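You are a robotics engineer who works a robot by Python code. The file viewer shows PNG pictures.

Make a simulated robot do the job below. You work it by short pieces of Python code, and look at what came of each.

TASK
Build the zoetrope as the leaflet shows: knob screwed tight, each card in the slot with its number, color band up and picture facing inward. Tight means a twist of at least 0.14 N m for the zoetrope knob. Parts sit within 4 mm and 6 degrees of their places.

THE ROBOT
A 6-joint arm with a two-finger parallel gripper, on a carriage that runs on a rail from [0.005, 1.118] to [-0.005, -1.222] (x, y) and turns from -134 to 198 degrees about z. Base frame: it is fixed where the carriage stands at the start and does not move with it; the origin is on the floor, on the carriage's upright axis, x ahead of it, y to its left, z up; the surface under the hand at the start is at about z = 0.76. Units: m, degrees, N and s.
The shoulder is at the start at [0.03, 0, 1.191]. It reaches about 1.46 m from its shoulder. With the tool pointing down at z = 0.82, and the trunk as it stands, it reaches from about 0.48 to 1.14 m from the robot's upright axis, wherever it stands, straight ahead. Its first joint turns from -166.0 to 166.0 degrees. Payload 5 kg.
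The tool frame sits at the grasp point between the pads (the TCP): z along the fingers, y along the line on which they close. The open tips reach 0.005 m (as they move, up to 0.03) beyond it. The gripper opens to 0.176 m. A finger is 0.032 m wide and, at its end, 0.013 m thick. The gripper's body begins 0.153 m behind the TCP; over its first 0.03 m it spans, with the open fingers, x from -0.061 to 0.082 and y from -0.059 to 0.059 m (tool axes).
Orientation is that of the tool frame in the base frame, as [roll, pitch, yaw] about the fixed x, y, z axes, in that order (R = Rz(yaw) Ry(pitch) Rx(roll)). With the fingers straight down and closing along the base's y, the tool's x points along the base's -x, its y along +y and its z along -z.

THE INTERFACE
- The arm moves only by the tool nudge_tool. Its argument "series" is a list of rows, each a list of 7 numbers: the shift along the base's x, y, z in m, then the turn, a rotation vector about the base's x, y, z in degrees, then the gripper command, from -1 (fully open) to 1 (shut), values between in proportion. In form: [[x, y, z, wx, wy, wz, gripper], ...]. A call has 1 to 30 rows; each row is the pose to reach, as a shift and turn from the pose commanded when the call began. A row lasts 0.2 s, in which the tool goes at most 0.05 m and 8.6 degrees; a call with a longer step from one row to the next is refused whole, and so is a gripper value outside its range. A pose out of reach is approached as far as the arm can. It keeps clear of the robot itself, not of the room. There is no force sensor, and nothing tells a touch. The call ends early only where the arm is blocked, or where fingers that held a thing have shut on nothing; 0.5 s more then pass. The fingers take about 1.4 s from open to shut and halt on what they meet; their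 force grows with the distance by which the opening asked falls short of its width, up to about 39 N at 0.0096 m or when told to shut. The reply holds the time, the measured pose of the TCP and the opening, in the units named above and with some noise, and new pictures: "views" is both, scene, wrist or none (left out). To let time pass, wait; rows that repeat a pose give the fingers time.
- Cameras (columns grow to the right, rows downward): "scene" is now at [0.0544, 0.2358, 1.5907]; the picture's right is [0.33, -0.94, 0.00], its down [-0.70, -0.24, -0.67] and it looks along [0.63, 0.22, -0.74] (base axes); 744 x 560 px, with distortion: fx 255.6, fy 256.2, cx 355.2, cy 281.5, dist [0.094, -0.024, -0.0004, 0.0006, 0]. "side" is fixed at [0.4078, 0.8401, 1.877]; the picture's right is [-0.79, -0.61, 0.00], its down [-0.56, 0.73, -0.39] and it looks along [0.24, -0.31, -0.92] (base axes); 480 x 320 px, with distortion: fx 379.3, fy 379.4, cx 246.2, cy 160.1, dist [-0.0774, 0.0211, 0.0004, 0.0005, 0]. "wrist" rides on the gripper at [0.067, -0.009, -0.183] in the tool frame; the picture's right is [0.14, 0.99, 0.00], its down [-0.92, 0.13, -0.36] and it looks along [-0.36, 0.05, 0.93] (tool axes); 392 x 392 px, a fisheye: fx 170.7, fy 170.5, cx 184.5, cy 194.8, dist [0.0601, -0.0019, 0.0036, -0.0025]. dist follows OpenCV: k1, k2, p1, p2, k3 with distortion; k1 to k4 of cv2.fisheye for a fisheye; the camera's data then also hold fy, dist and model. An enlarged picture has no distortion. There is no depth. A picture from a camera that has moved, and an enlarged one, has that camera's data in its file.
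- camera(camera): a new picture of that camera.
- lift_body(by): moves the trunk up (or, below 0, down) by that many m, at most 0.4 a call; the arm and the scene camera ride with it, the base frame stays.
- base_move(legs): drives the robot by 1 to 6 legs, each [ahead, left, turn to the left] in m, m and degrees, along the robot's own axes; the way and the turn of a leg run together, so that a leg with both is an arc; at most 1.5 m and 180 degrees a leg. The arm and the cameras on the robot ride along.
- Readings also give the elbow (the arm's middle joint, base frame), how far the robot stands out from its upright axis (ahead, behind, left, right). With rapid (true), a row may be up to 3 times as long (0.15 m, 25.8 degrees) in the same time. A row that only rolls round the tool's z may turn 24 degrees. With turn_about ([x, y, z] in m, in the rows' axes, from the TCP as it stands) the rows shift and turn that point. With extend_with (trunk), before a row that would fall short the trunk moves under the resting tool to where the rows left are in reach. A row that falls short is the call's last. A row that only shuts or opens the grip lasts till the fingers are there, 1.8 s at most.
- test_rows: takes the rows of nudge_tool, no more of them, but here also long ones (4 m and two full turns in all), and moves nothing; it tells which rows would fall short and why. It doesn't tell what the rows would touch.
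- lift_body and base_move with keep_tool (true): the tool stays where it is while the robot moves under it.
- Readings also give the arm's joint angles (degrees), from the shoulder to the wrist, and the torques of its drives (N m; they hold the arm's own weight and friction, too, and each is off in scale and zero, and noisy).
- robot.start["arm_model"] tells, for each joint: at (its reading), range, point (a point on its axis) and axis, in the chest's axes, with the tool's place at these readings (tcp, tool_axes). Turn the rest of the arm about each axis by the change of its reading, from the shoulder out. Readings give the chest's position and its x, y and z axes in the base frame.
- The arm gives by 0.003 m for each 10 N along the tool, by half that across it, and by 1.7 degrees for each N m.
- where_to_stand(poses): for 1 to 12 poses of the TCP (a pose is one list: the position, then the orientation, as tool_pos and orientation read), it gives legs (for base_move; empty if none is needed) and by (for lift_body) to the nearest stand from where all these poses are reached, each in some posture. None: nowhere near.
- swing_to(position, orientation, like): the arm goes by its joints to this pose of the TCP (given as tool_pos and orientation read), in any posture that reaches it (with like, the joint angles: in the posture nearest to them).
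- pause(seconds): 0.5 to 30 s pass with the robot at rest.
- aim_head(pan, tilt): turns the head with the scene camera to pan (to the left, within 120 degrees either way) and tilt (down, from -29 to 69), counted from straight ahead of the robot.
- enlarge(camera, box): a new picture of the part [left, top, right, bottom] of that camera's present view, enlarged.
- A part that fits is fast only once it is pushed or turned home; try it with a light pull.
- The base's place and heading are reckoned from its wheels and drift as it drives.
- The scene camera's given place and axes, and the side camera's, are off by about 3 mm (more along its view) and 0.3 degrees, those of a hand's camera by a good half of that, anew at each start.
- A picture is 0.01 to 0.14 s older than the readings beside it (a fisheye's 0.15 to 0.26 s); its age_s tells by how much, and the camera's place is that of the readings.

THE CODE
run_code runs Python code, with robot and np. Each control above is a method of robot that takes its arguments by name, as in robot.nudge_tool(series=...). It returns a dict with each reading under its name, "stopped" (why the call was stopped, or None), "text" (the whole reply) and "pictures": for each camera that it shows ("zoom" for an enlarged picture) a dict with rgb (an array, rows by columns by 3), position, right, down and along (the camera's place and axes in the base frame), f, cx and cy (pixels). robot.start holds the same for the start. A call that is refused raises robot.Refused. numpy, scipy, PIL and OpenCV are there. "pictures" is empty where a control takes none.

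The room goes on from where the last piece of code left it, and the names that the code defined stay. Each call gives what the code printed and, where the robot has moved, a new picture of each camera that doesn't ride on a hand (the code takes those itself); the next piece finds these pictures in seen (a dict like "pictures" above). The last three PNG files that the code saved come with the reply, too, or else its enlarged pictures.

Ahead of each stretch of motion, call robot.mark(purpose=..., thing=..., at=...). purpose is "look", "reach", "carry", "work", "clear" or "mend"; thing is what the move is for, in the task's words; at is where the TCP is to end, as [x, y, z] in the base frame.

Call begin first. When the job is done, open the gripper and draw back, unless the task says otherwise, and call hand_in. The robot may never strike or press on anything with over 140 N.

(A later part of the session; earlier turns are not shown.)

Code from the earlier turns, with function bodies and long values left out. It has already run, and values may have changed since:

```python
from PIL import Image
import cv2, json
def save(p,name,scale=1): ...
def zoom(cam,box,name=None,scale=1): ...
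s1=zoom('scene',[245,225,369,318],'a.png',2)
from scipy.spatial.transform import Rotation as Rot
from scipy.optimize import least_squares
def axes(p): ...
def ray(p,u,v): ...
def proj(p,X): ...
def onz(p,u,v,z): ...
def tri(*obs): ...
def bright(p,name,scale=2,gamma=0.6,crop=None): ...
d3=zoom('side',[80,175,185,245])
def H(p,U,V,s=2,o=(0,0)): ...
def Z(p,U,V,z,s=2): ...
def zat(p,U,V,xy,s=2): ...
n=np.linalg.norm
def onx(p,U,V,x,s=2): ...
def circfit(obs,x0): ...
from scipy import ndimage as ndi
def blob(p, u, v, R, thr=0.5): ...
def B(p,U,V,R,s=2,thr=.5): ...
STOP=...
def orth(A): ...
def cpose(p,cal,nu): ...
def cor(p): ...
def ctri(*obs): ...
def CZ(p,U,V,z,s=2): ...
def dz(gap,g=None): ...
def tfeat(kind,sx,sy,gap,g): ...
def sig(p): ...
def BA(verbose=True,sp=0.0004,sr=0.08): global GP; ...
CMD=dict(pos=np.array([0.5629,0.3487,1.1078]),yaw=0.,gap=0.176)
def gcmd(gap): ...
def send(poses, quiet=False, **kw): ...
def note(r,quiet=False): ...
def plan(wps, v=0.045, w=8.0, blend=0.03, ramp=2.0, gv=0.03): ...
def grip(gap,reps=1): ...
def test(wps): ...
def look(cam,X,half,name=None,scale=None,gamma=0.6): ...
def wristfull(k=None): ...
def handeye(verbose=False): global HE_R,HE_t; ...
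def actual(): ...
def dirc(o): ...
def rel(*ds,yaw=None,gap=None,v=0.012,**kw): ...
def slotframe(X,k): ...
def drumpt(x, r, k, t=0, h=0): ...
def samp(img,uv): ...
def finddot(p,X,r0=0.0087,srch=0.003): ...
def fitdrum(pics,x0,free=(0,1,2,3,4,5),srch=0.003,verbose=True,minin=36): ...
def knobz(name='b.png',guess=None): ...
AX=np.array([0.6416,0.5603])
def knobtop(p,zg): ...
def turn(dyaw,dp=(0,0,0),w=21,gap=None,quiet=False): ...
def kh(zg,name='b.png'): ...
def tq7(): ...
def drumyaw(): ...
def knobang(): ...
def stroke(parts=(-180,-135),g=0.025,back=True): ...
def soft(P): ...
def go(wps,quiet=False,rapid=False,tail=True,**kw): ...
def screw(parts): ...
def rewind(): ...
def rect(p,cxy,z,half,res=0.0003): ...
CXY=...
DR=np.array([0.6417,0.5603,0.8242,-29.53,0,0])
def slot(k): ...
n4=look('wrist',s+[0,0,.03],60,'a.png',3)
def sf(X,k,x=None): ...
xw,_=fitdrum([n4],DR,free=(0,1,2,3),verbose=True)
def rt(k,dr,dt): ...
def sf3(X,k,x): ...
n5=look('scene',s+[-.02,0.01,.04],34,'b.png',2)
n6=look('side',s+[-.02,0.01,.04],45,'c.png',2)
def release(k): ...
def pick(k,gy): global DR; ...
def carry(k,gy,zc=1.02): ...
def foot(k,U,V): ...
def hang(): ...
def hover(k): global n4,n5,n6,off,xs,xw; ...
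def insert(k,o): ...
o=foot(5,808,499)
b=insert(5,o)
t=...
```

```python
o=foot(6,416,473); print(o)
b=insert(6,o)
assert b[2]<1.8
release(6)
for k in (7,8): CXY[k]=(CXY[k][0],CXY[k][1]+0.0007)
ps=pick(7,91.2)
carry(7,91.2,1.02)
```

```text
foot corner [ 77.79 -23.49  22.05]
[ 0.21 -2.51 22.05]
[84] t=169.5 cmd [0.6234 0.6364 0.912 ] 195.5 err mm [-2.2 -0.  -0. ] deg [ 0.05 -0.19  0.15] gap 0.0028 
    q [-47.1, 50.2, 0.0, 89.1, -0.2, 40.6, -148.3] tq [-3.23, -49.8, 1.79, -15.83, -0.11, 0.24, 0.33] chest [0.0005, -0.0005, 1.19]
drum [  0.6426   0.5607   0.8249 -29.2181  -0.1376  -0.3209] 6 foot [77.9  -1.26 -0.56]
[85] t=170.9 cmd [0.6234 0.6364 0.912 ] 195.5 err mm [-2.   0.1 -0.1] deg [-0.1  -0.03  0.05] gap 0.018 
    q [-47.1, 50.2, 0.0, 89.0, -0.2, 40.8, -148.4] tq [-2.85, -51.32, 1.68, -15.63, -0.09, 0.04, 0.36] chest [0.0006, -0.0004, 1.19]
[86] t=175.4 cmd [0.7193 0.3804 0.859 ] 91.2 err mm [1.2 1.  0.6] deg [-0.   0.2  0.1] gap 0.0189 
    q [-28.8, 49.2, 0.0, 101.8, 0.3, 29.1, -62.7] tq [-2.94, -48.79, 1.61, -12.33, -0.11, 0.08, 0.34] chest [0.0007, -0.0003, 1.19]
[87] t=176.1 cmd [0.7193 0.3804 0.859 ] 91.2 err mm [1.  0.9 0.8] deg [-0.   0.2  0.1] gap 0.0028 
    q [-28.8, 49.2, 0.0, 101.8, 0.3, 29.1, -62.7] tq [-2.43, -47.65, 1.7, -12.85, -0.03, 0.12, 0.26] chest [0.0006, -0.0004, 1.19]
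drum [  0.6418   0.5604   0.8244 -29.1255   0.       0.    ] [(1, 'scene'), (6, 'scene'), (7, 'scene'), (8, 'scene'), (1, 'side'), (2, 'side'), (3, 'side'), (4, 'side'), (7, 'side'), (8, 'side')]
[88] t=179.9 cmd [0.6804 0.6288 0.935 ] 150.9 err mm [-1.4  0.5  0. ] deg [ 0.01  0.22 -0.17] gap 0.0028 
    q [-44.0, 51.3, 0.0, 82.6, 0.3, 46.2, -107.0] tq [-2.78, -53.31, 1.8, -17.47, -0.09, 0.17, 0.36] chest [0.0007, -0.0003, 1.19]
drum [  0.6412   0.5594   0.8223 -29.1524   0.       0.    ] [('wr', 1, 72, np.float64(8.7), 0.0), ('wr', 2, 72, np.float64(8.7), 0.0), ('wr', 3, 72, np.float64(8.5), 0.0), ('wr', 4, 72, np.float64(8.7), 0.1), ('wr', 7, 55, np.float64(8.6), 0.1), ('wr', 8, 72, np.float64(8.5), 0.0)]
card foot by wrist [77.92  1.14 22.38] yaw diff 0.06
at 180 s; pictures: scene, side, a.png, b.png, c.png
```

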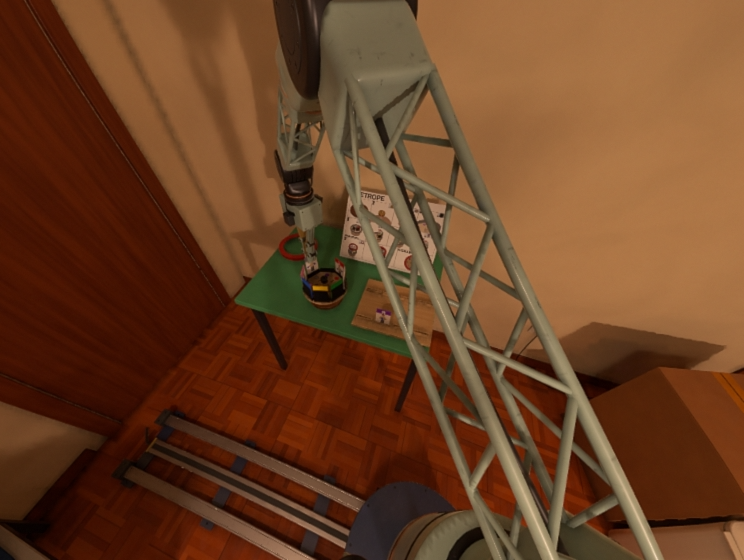

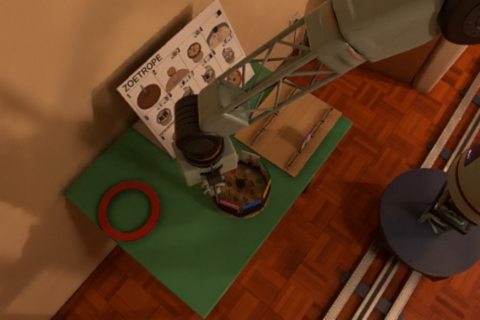

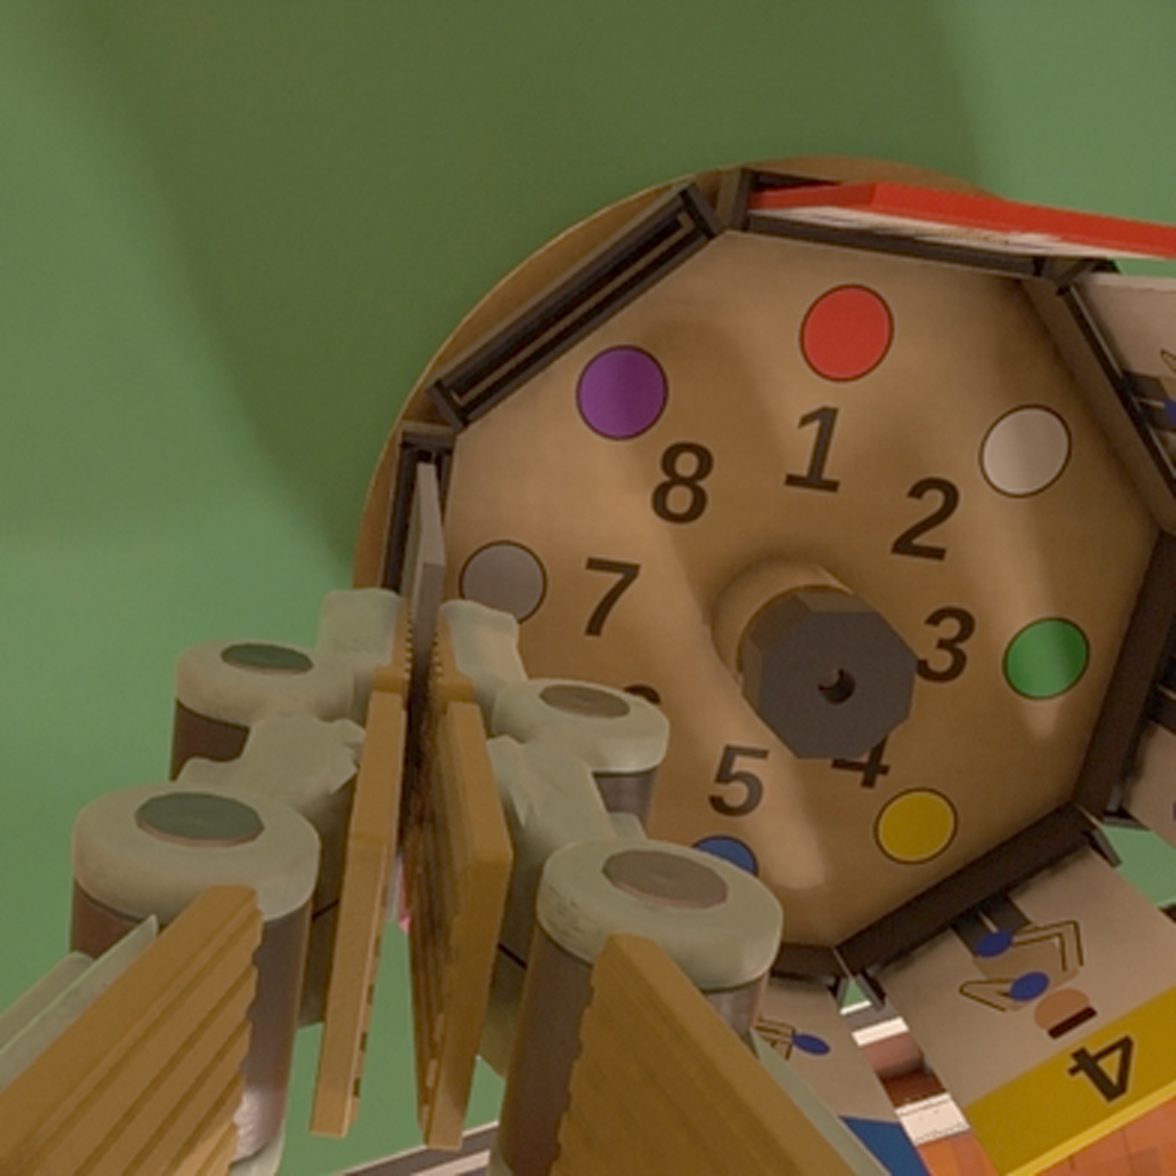

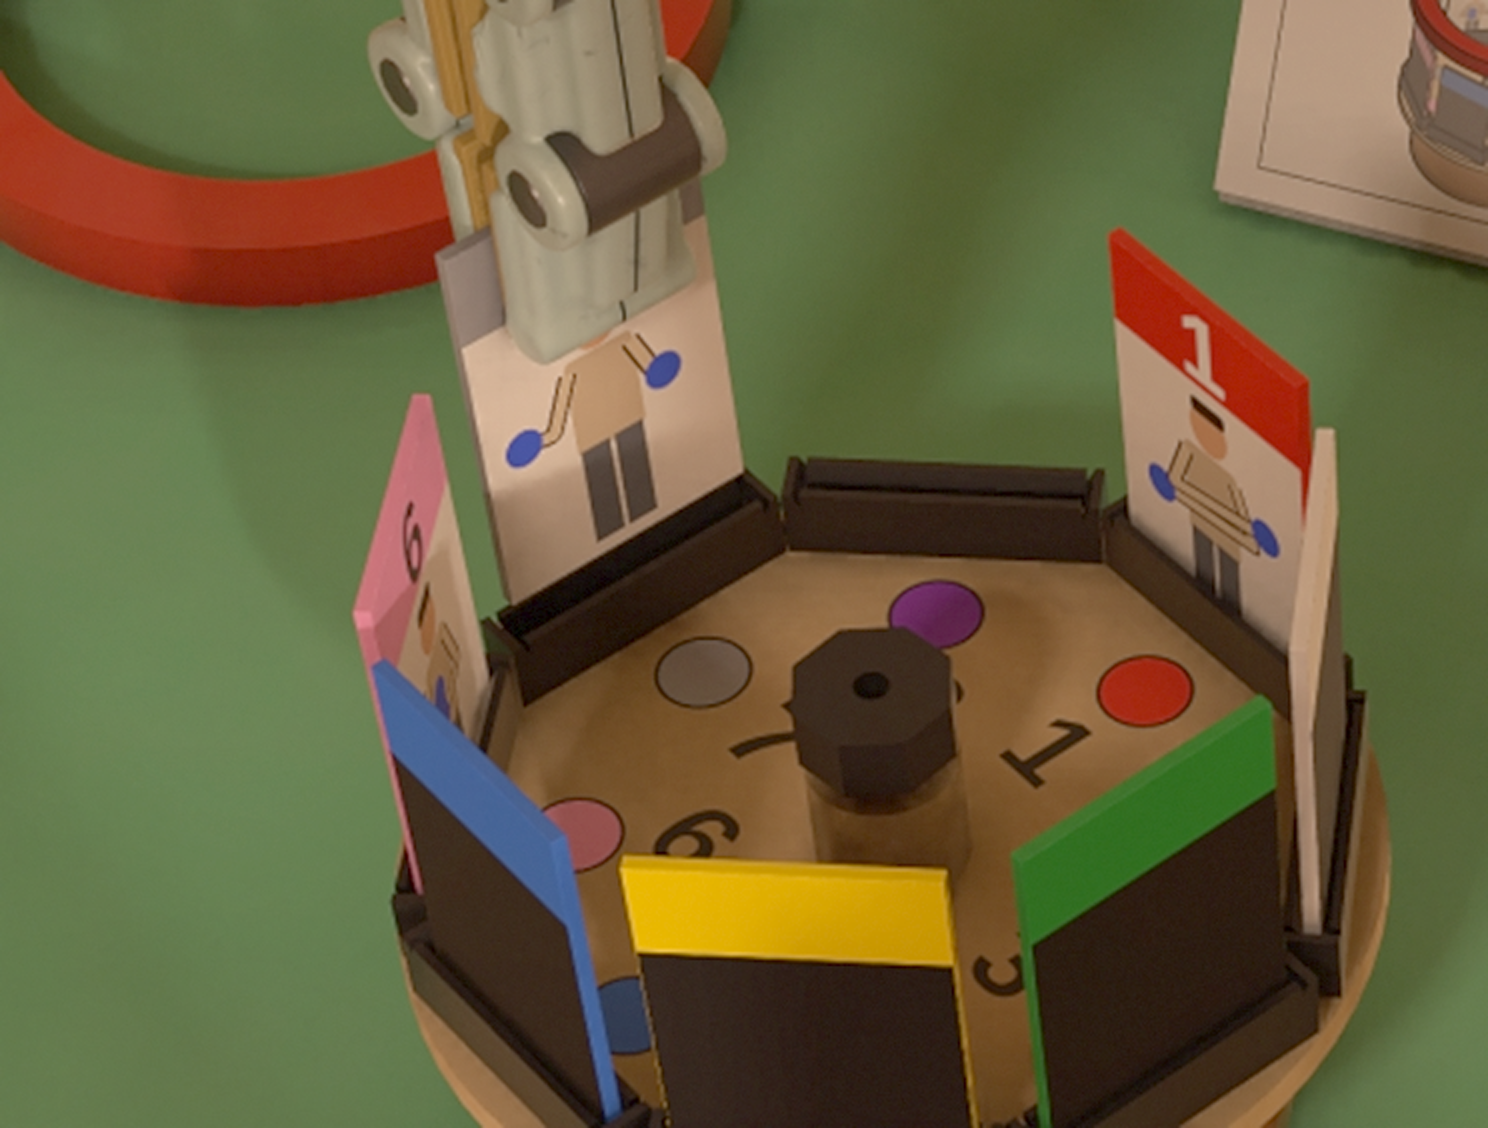

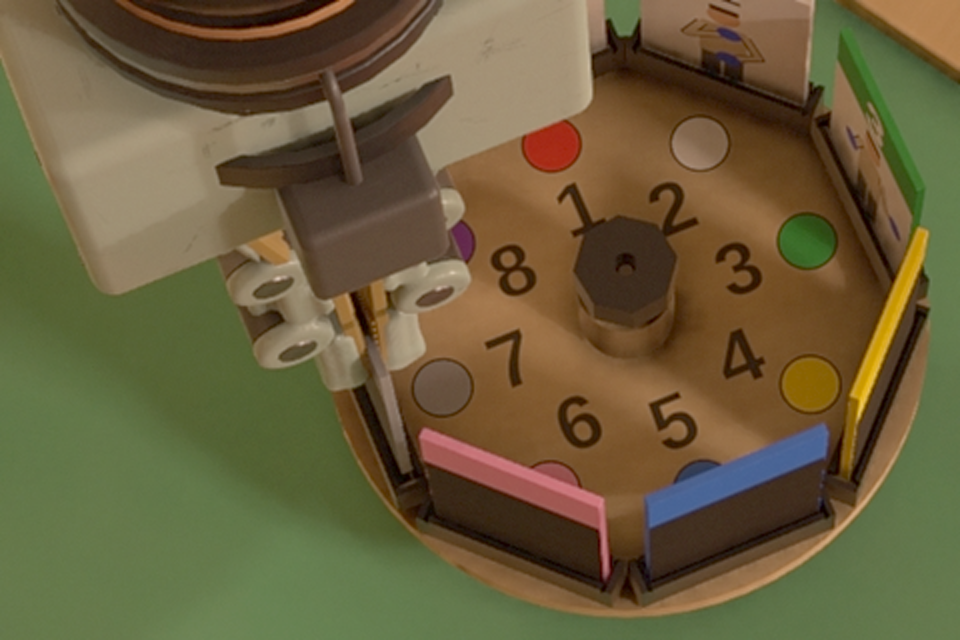

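```python
o=foot(7,427,463); print(o)
b=insert(7,o)
assert b[2]<1.8
release(7)
ps=pick(8,91.2)
r1=look('side',[0.874,0.808,0.776],56); r2=look('scene',[0.874,0.808,0.776],30)
carry(8,91.2,1.03)
```

```text
foot corner [ 77.78 -25.51  22.38]
[ 0.22 -0.49 22.38]
[89] t=181.3 cmd [0.6809 0.6288 0.9116] 150.9 err mm [ 0.5 -0.8  0.2] deg [ 0.17 -0.1  -0.27] gap 0.0028 
    q [-44.0, 52.5, 0.0, 83.2, 0.1, 44.1, -106.8] tq [-2.95, -50.63, 1.69, -16.59, -0.3, 0.21, 0.31] chest [0.0005, -0.0004, 1.19]
drum [  0.6425   0.5605   0.8253 -29.7943  -0.3201  -0.0054] 6 foot [78.17  0.26 -1.14]
[90] t=181.8 cmd [0.6809 0.6288 0.9116] 150.9 err mm [-0.7 -0.5 -0.4] deg [ 0.09 -0.05 -0.27] gap 0.0179 
    q [-44.0, 52.6, 0.0, 83.1, 0.0, 44.2, -106.8] tq [-3.18, -53.11, 1.84, -16.84, -0.13, 0.04, 0.37] chest [0.0005, -0.0004, 1.19]
[91] t=185.7 cmd [0.5805 0.3073 0.859 ] 91.2 err mm [-0.6 -0.8 -0.4] deg [ 0.  -0.1  0. ] gap 0.0191 
    q [-29.1, 42.7, 0.0, 123.6, -0.1, 13.7, -62.0] tq [-3.0, -40.47, 1.72, -6.98, -0.09, 0.03, 0.41] chest [0.0005, -0.0004, 1.19]
[92] t=186.4 cmd [0.5805 0.3073 0.859 ] 91.2 err mm [-0.5 -0.8 -0.3] deg [ 0.  -0.1  0. ] gap 0.003 
    q [-29.1, 42.7, 0.0, 123.6, -0.2, 13.7, -61.9] tq [-2.8, -40.21, 1.42, -7.35, -0.15, 0.16, 0.4] chest [0.0006, -0.0004, 1.19]
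drum [  0.6416   0.5602   0.8243 -29.674    0.       0.    ] [(1, 'scene'), (6, 'scene'), (7, 'scene'), (8, 'scene'), (1, 'side'), (2, 'side'), (3, 'side'), (4, 'side'), (7, 'side'), (8, 'side')]
[93] t=190.3 cmd [0.7175 0.5812 0.935 ] 105.3 err mm [ 0.2 -1.6 -0.5] deg [-0.22  0.04  0.07] gap 0.003 
    q [-40.2, 50.9, 0.0, 83.5, -0.1, 45.7, -65.1] tq [-3.2, -52.81, 1.28, -17.06, -0.12, 0.19, 0.42] chest [0.0006, -0.0004, 1.19]
drum [  0.6413   0.5601   0.8226 -29.7128   0.       0.    ] [('wr', 1, 52, np.float64(8.7), 0.0), ('wr', 2, 72, np.float64(8.7), 0.0), ('wr', 3, 72, np.float64(8.6), 0.1), ('wr', 4, 72, np.float64(8.7), 0.0), ('wr', 5, 72, np.float64(8.4), 0.0), ('wr', 8, 49, np.float64(8.5), 0.0)]
card foot by wrist [77.77 -1.27 23.66] yaw diff 0.15
at 190 s; pictures: scene, side, a.png, b.png, c.png
```

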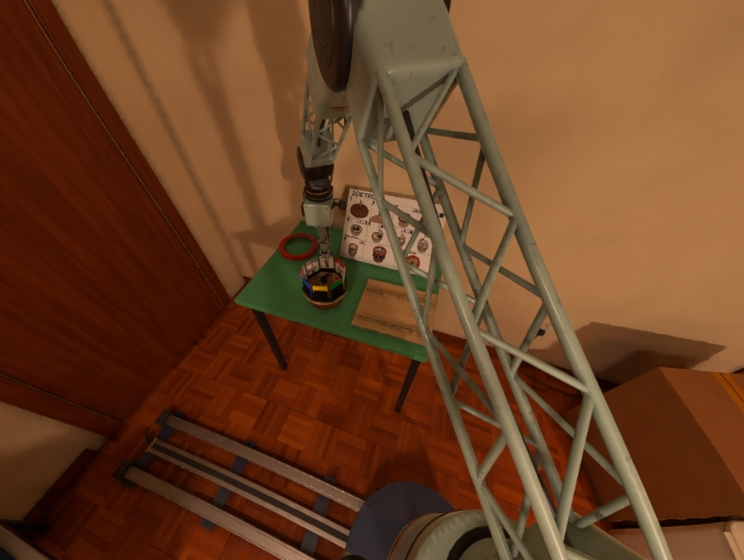

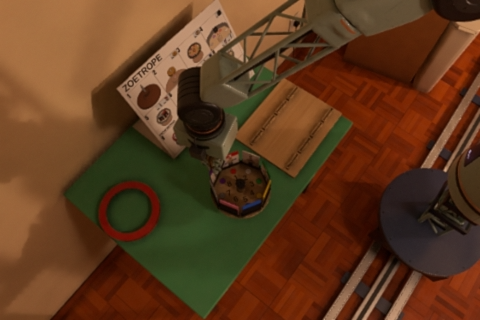

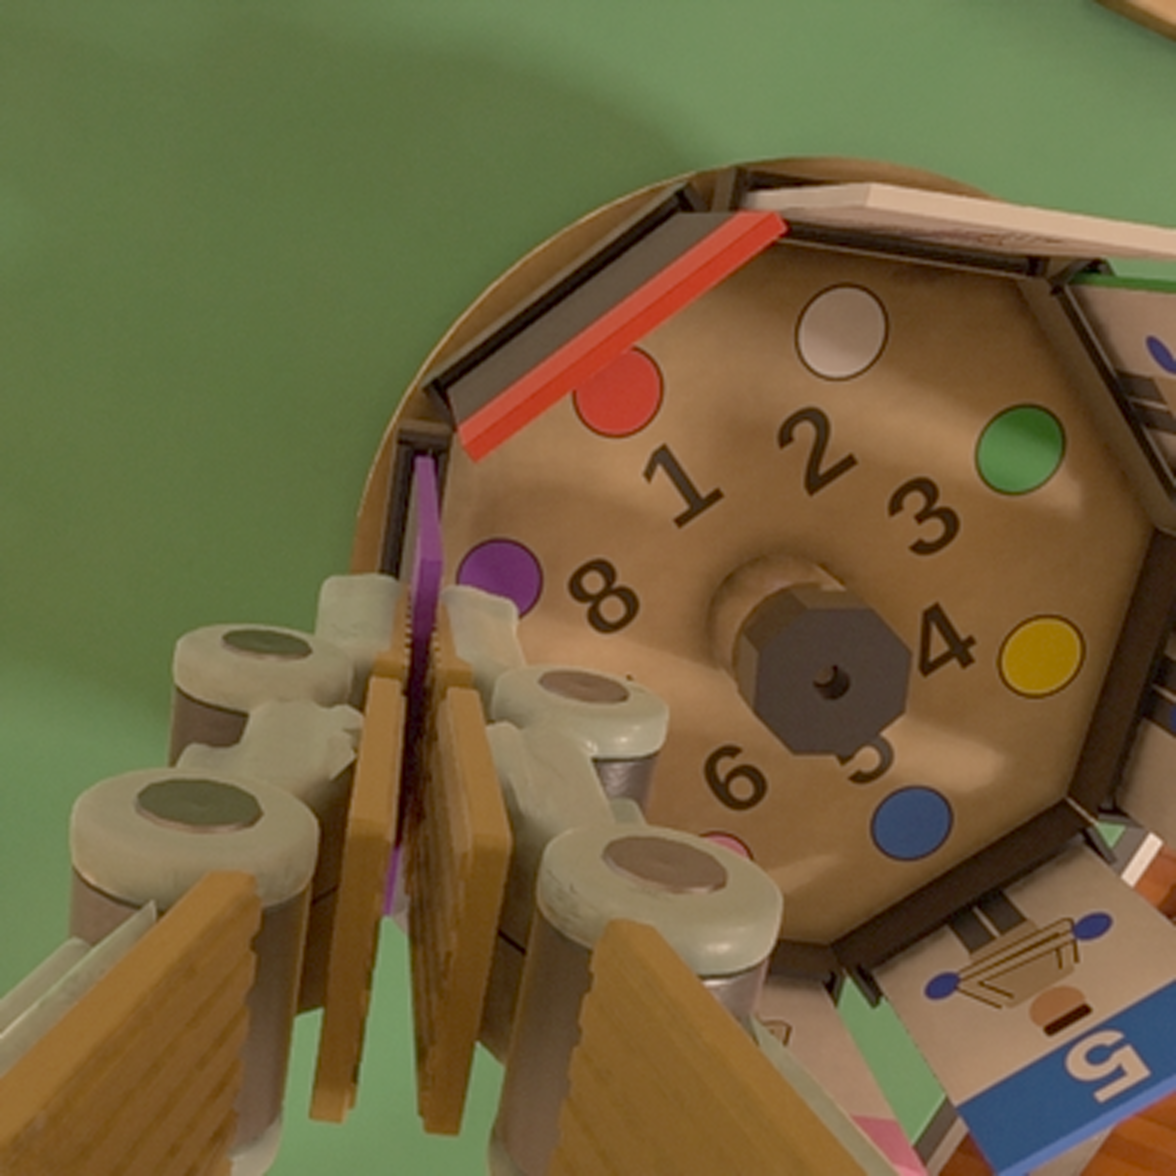

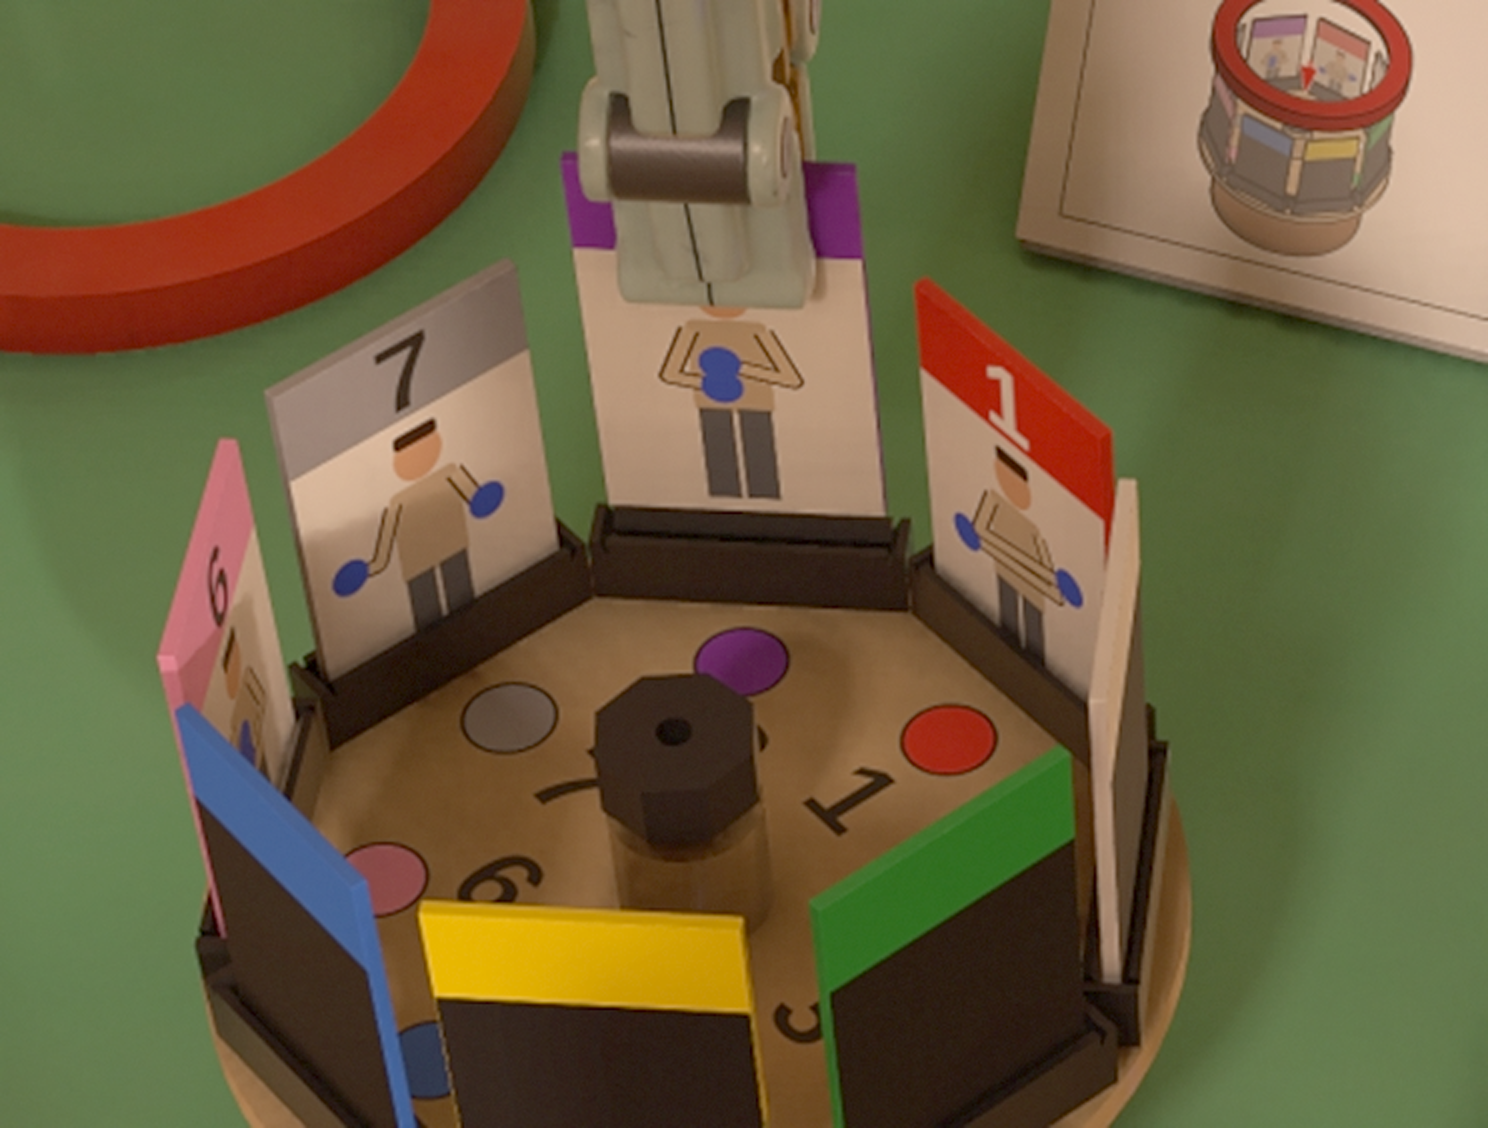

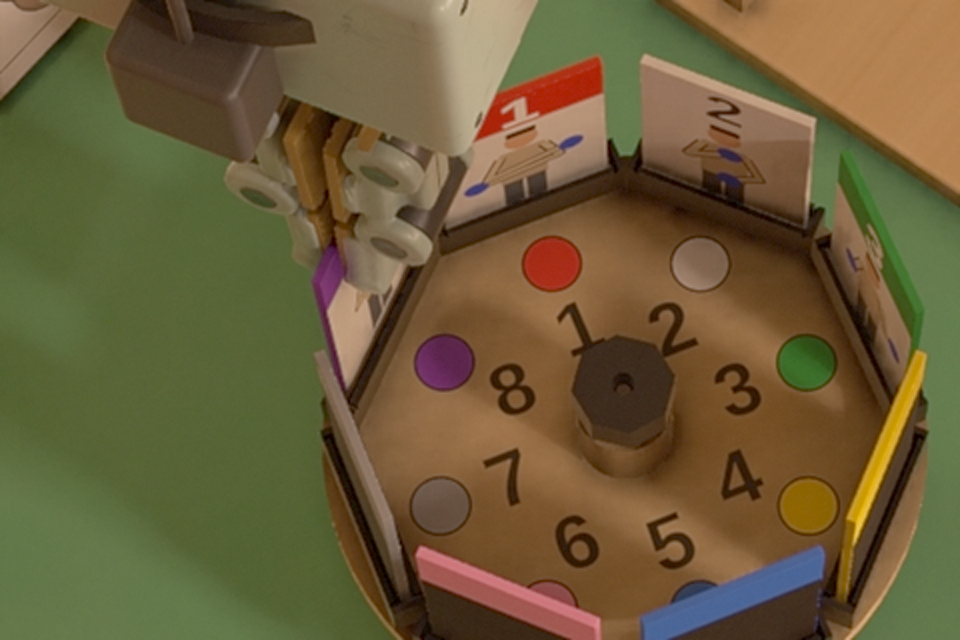

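```python
o=foot(8,425,457); print(o); o[2]-=0.5
b=insert(8,o)
assert b[2]<1.8
release(8)
def redness(p):
    if '_red' not in p:
        a=p['rgb'].astype(float); p['_red']=ndi.spline_filter(a[...,0]-a[...,1]); p['_R']=ndi.spline_filter(a[...,0])
    return p['_red']
def circ(x,r,h,A):
    v=np.stack([r*np.cos(A),r*np.sin(A),h+0*A],-1)
    return np.array(x[:3])+v@Rot.from_rotvec([x[3],x[4],0],degrees=True).as_matrix().T
def overlay(p,curves,name,scale=2,gamma=0.55):
    a=cv2.resize((255*(p['rgb']/255.)**gamma).astype(np.uint8),None,fx=scale,fy=scale,interpolation=cv2.INTER_CUBIC)
    for P in curves:
        for u,v in (proj(cor(p),P)+.5)*scale-.5:
            if abs(u)<5000 and abs(v)<5000: cv2.circle(a,(int(round(u)),int(round(v))),1,(0,255,255),-1)
    Image.fromarray(a).save(name)
def circfit(obs,x0):
    def res(x): return np.array([n(CZ(p,U,V,x[2])[:2]-x[:2])-x[3] for p,U,V in obs])*1000
    s=least_squares(res,x0); return s.x,np.round(s.fun,1)
ri=circfit([(d3,246,360),(d3,664,290),(d3,480,118),(d3,430,526),(d3,620,180),(d3,305,485),(s1,455,268),(s1,807,230),(s1,650,135),(s1,610,364)],[.87,.81,.78,.07]);print(ri)
ro=circfit([(d3,176,360),(d3,490,58),(d3,732,300),(d3,420,593),(s1,398,275),(s1,862,230),(s1,660,102),(s1,600,403)],[.87,.81,.78,.09]);print(ro)
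RG=np.array([*(ri[0][:3]+ro[0][:3])/2,0,0]); AA=np.radians(np.arange(0,360,4.))
cur=[circ(RG,0.070,0,AA),circ(RG,0.0923,0,AA),circ(RG,0.0923,-0.016,AA)]
overlay(r1,cur,'a.png',3);overlay(r2,cur,'b.png',2)
r3=look('wrist',RG[:3],40,'c.png',3)
for az in (223,240,270,300,180):
    g=RG[:2]+0.081*np.array([np.cos(np.radians(az)),np.sin(np.radians(az))])
    print(az,g,test([(*CMD['pos'][:2],0.97,CMD['yaw']),(*g,0.93,az-90),(*g,0.79,az-90)]))
```

```text
foot corner [ 77.67 -26.45  23.66]
[ 0.33  0.45 23.66]
[94] t=191.8 cmd [0.7177 0.5816 0.9108] 105.3 err mm [0.6 0.2 1.8] deg [-0.25  0.14  0.07] gap 0.003 
    q [-40.2, 52.5, 0.0, 83.3, 0.0, 44.5, -65.2] tq [-2.4, -52.37, 1.71, -16.72, -0.06, -0.25, 0.38] chest [0.0006, -0.0004, 1.19]
drum [  0.6424   0.5607   0.8239 -29.1313  -0.0016   0.0329] 6 foot [78.15 -0.57  0.3 ]
[95] t=192.3 cmd [0.7177 0.5816 0.9108] 105.3 err mm [1.1 1.4 0.9] deg [-0.25  0.14  0.07] gap 0.018 
    q [-40.3, 52.5, 0.0, 83.3, 0.0, 44.4, -65.1] tq [-3.04, -52.59, 1.37, -16.72, -0.11, 0.06, 0.37] chest [0.0006, -0.0004, 1.19]
(array([0.8756, 0.8086, 0.7748, 0.0704]), array([-0.9, -0.1,  0.2,  0.4, -0.4,  0.6, -0.7,  0. ,  0.5,  0.2]))
(array([0.8753, 0.8083, 0.7752, 0.0926]), array([ 0.1, -0.3,  0.2,  0.2, -0.6, -0.2,  0.3,  0.1]))
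223 [0.8162 0.7532] every row is in reach
240 [0.8349 0.7383] every row is in reach
270 [0.8754 0.7275] every row is in reach
300 [0.9159 0.7383] would fall short: row 2, 3 (row 2: the arm is stretched; short by 0.032 m and 13.0 degrees; no clear posture reaches the last pose from here; it does with the tool turned by [29.0, -8.0, 0.0] degrees about the base axes; with extend_with the robot looks for a place from which the rows are in reach)
180 [0.7944 0.8085] every row is in reach
at 193 s; pictures: scene, side, a.png, b.png, c.png
```

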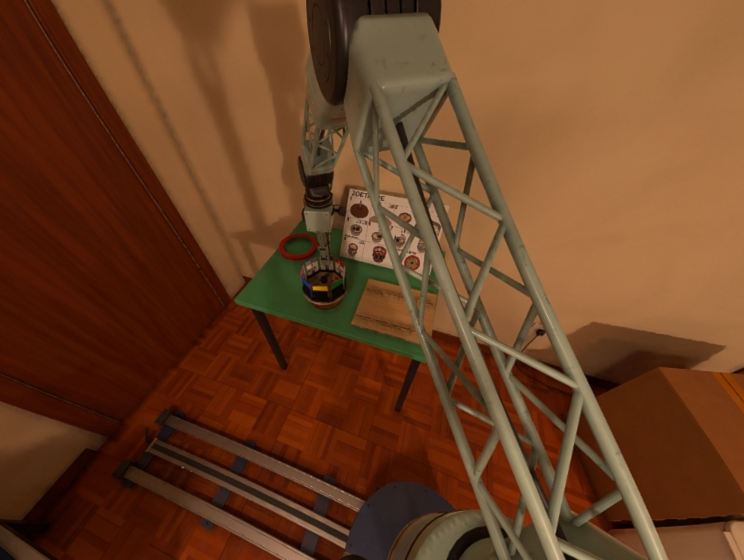

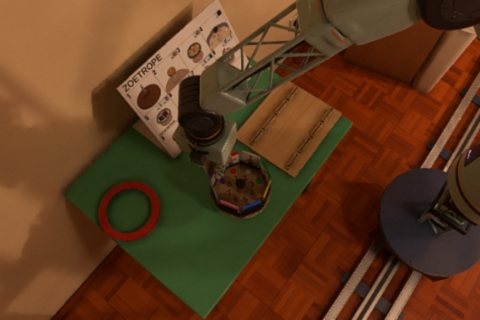

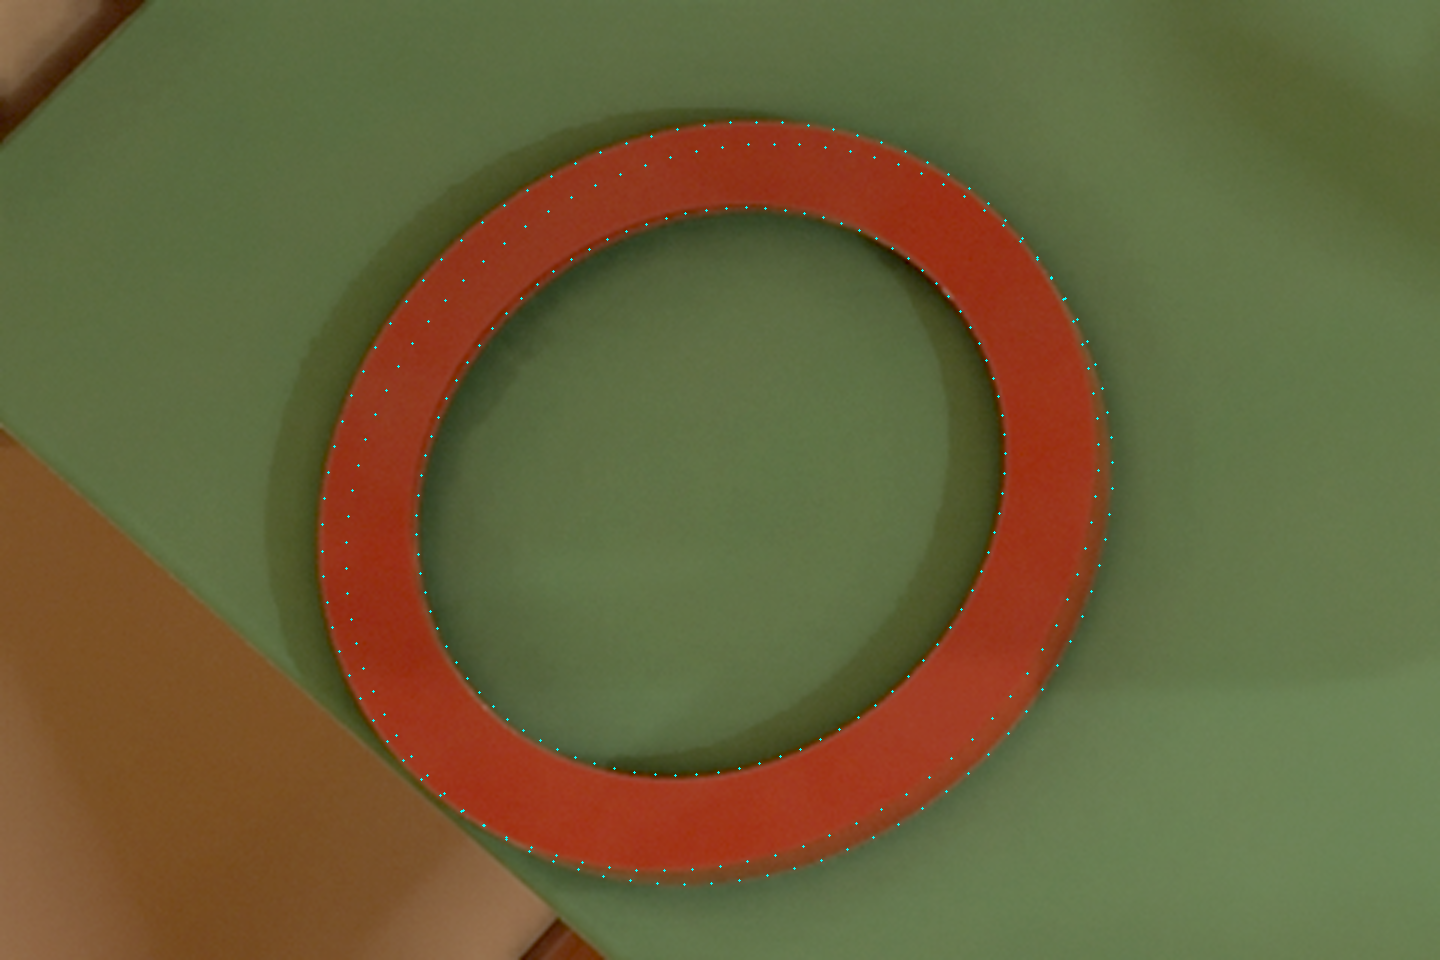

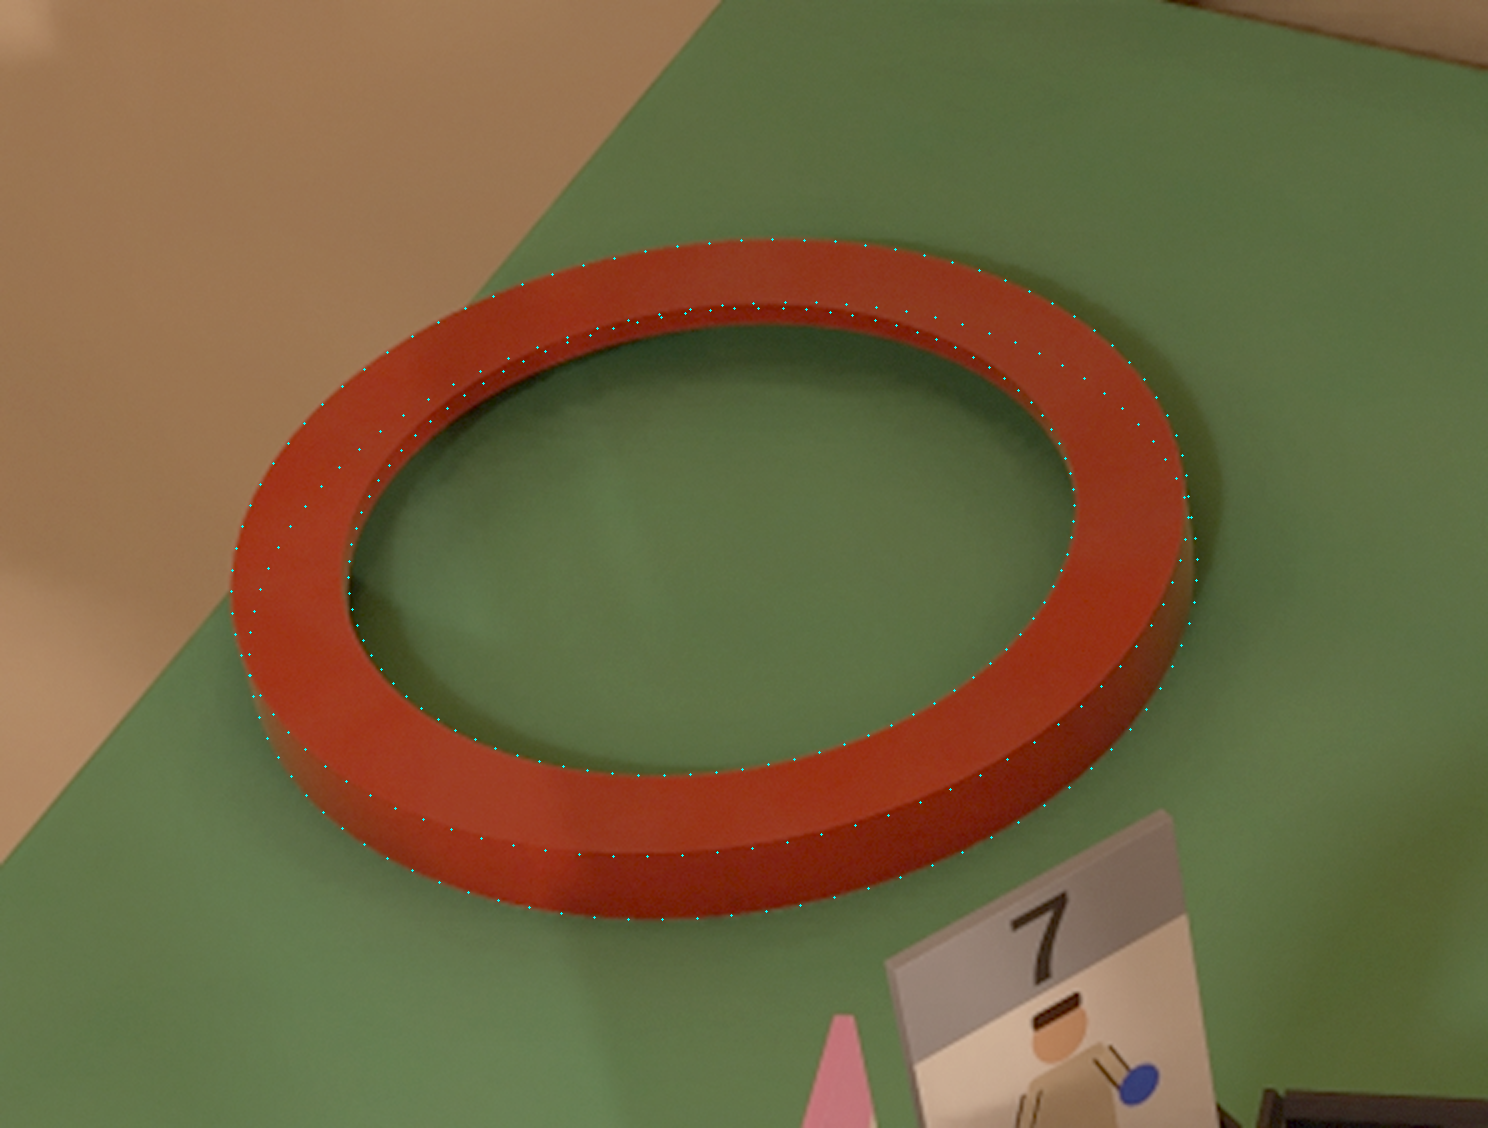

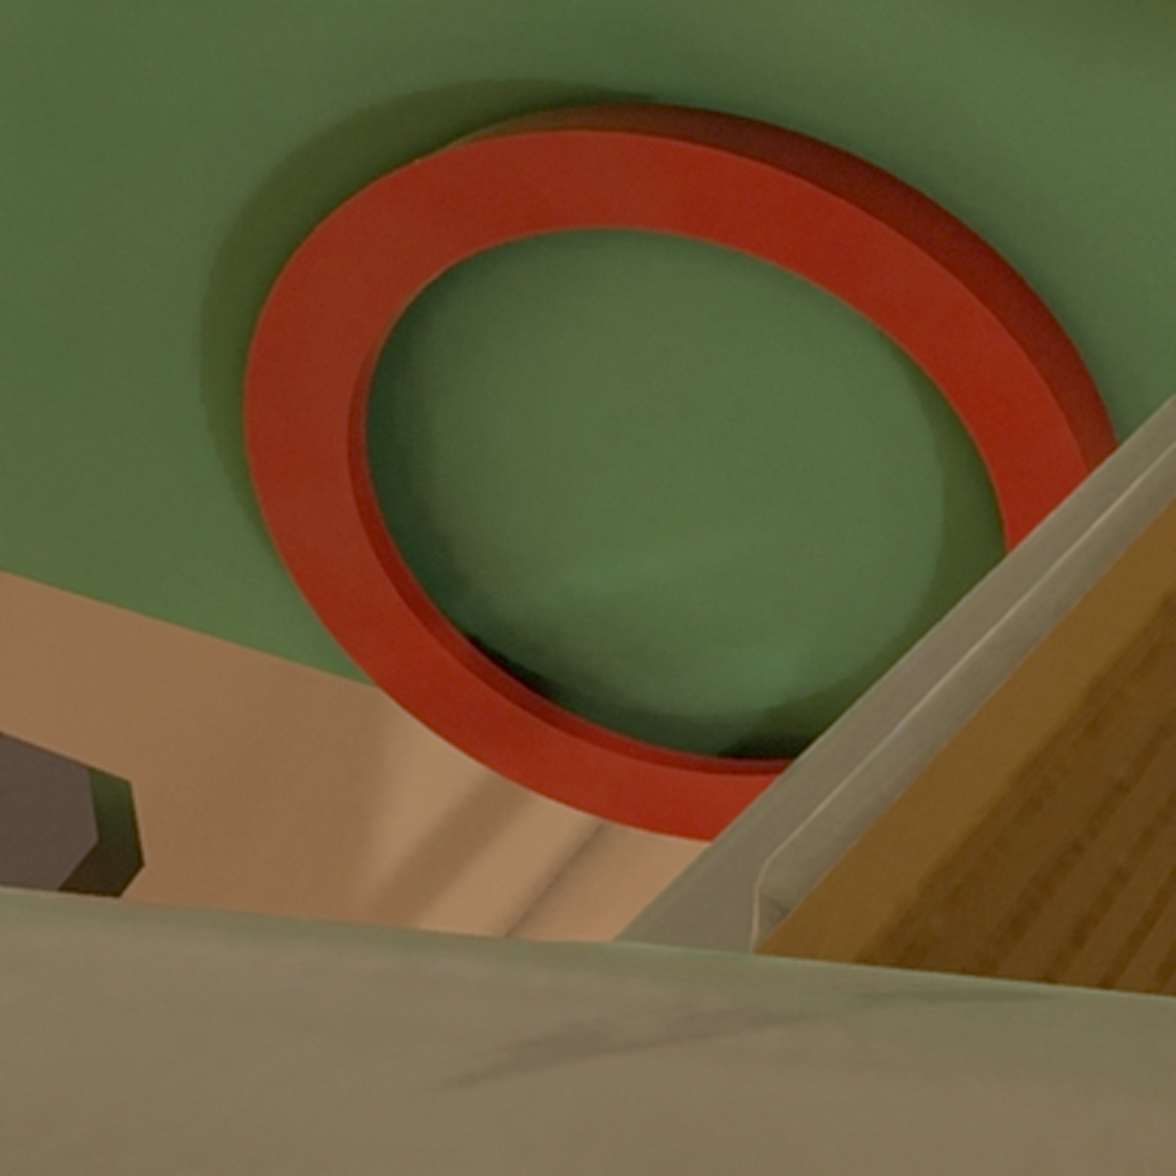

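```python
az=223.; U=np.array([np.cos(np.radians(az)),np.sin(np.radians(az))]); g=RG[:2]+0.0803*U
robot.mark(purpose='reach',thing='top ring',at=[float(g[0]),float(g[1]),0.792])
p=CMD['pos'].copy()
r=go([(p[0],p[1],0.975,CMD['yaw'],0.02,0.025),(0.79,0.71,0.94,126,0.046),(g[0],g[1],0.87,133,0.046,0.04),(g[0],g[1],0.82,133,0.046,0.022)])
print(actual())
t1=look('wrist',[*g,0.775],60)
overlay(t1,cur,'a.png',3)
t2=look('scene',[*AX,0.87],34,'b.png',2)
t3=look('side',[*AX,0.87],54,'c.png',3)
```

```text
[96] t=195.7 cmd [0.8167 0.7537 0.82  ] 133.0 err mm [1.2 1.1 0.3] deg [-0.07  0.07  0.  ] gap 0.0464 
    q [-43.8, 76.3, 0.0, 37.5, 0.0, 66.3, -89.2] tq [-2.62, -64.3, 1.48, -21.27, -0.07, 0.15, 0.38] chest [0.0006, -0.0004, 1.19]
[0.8172 0.7545 0.8208]
at 196 s; pictures: scene, side, a.png, b.png, c.png
```

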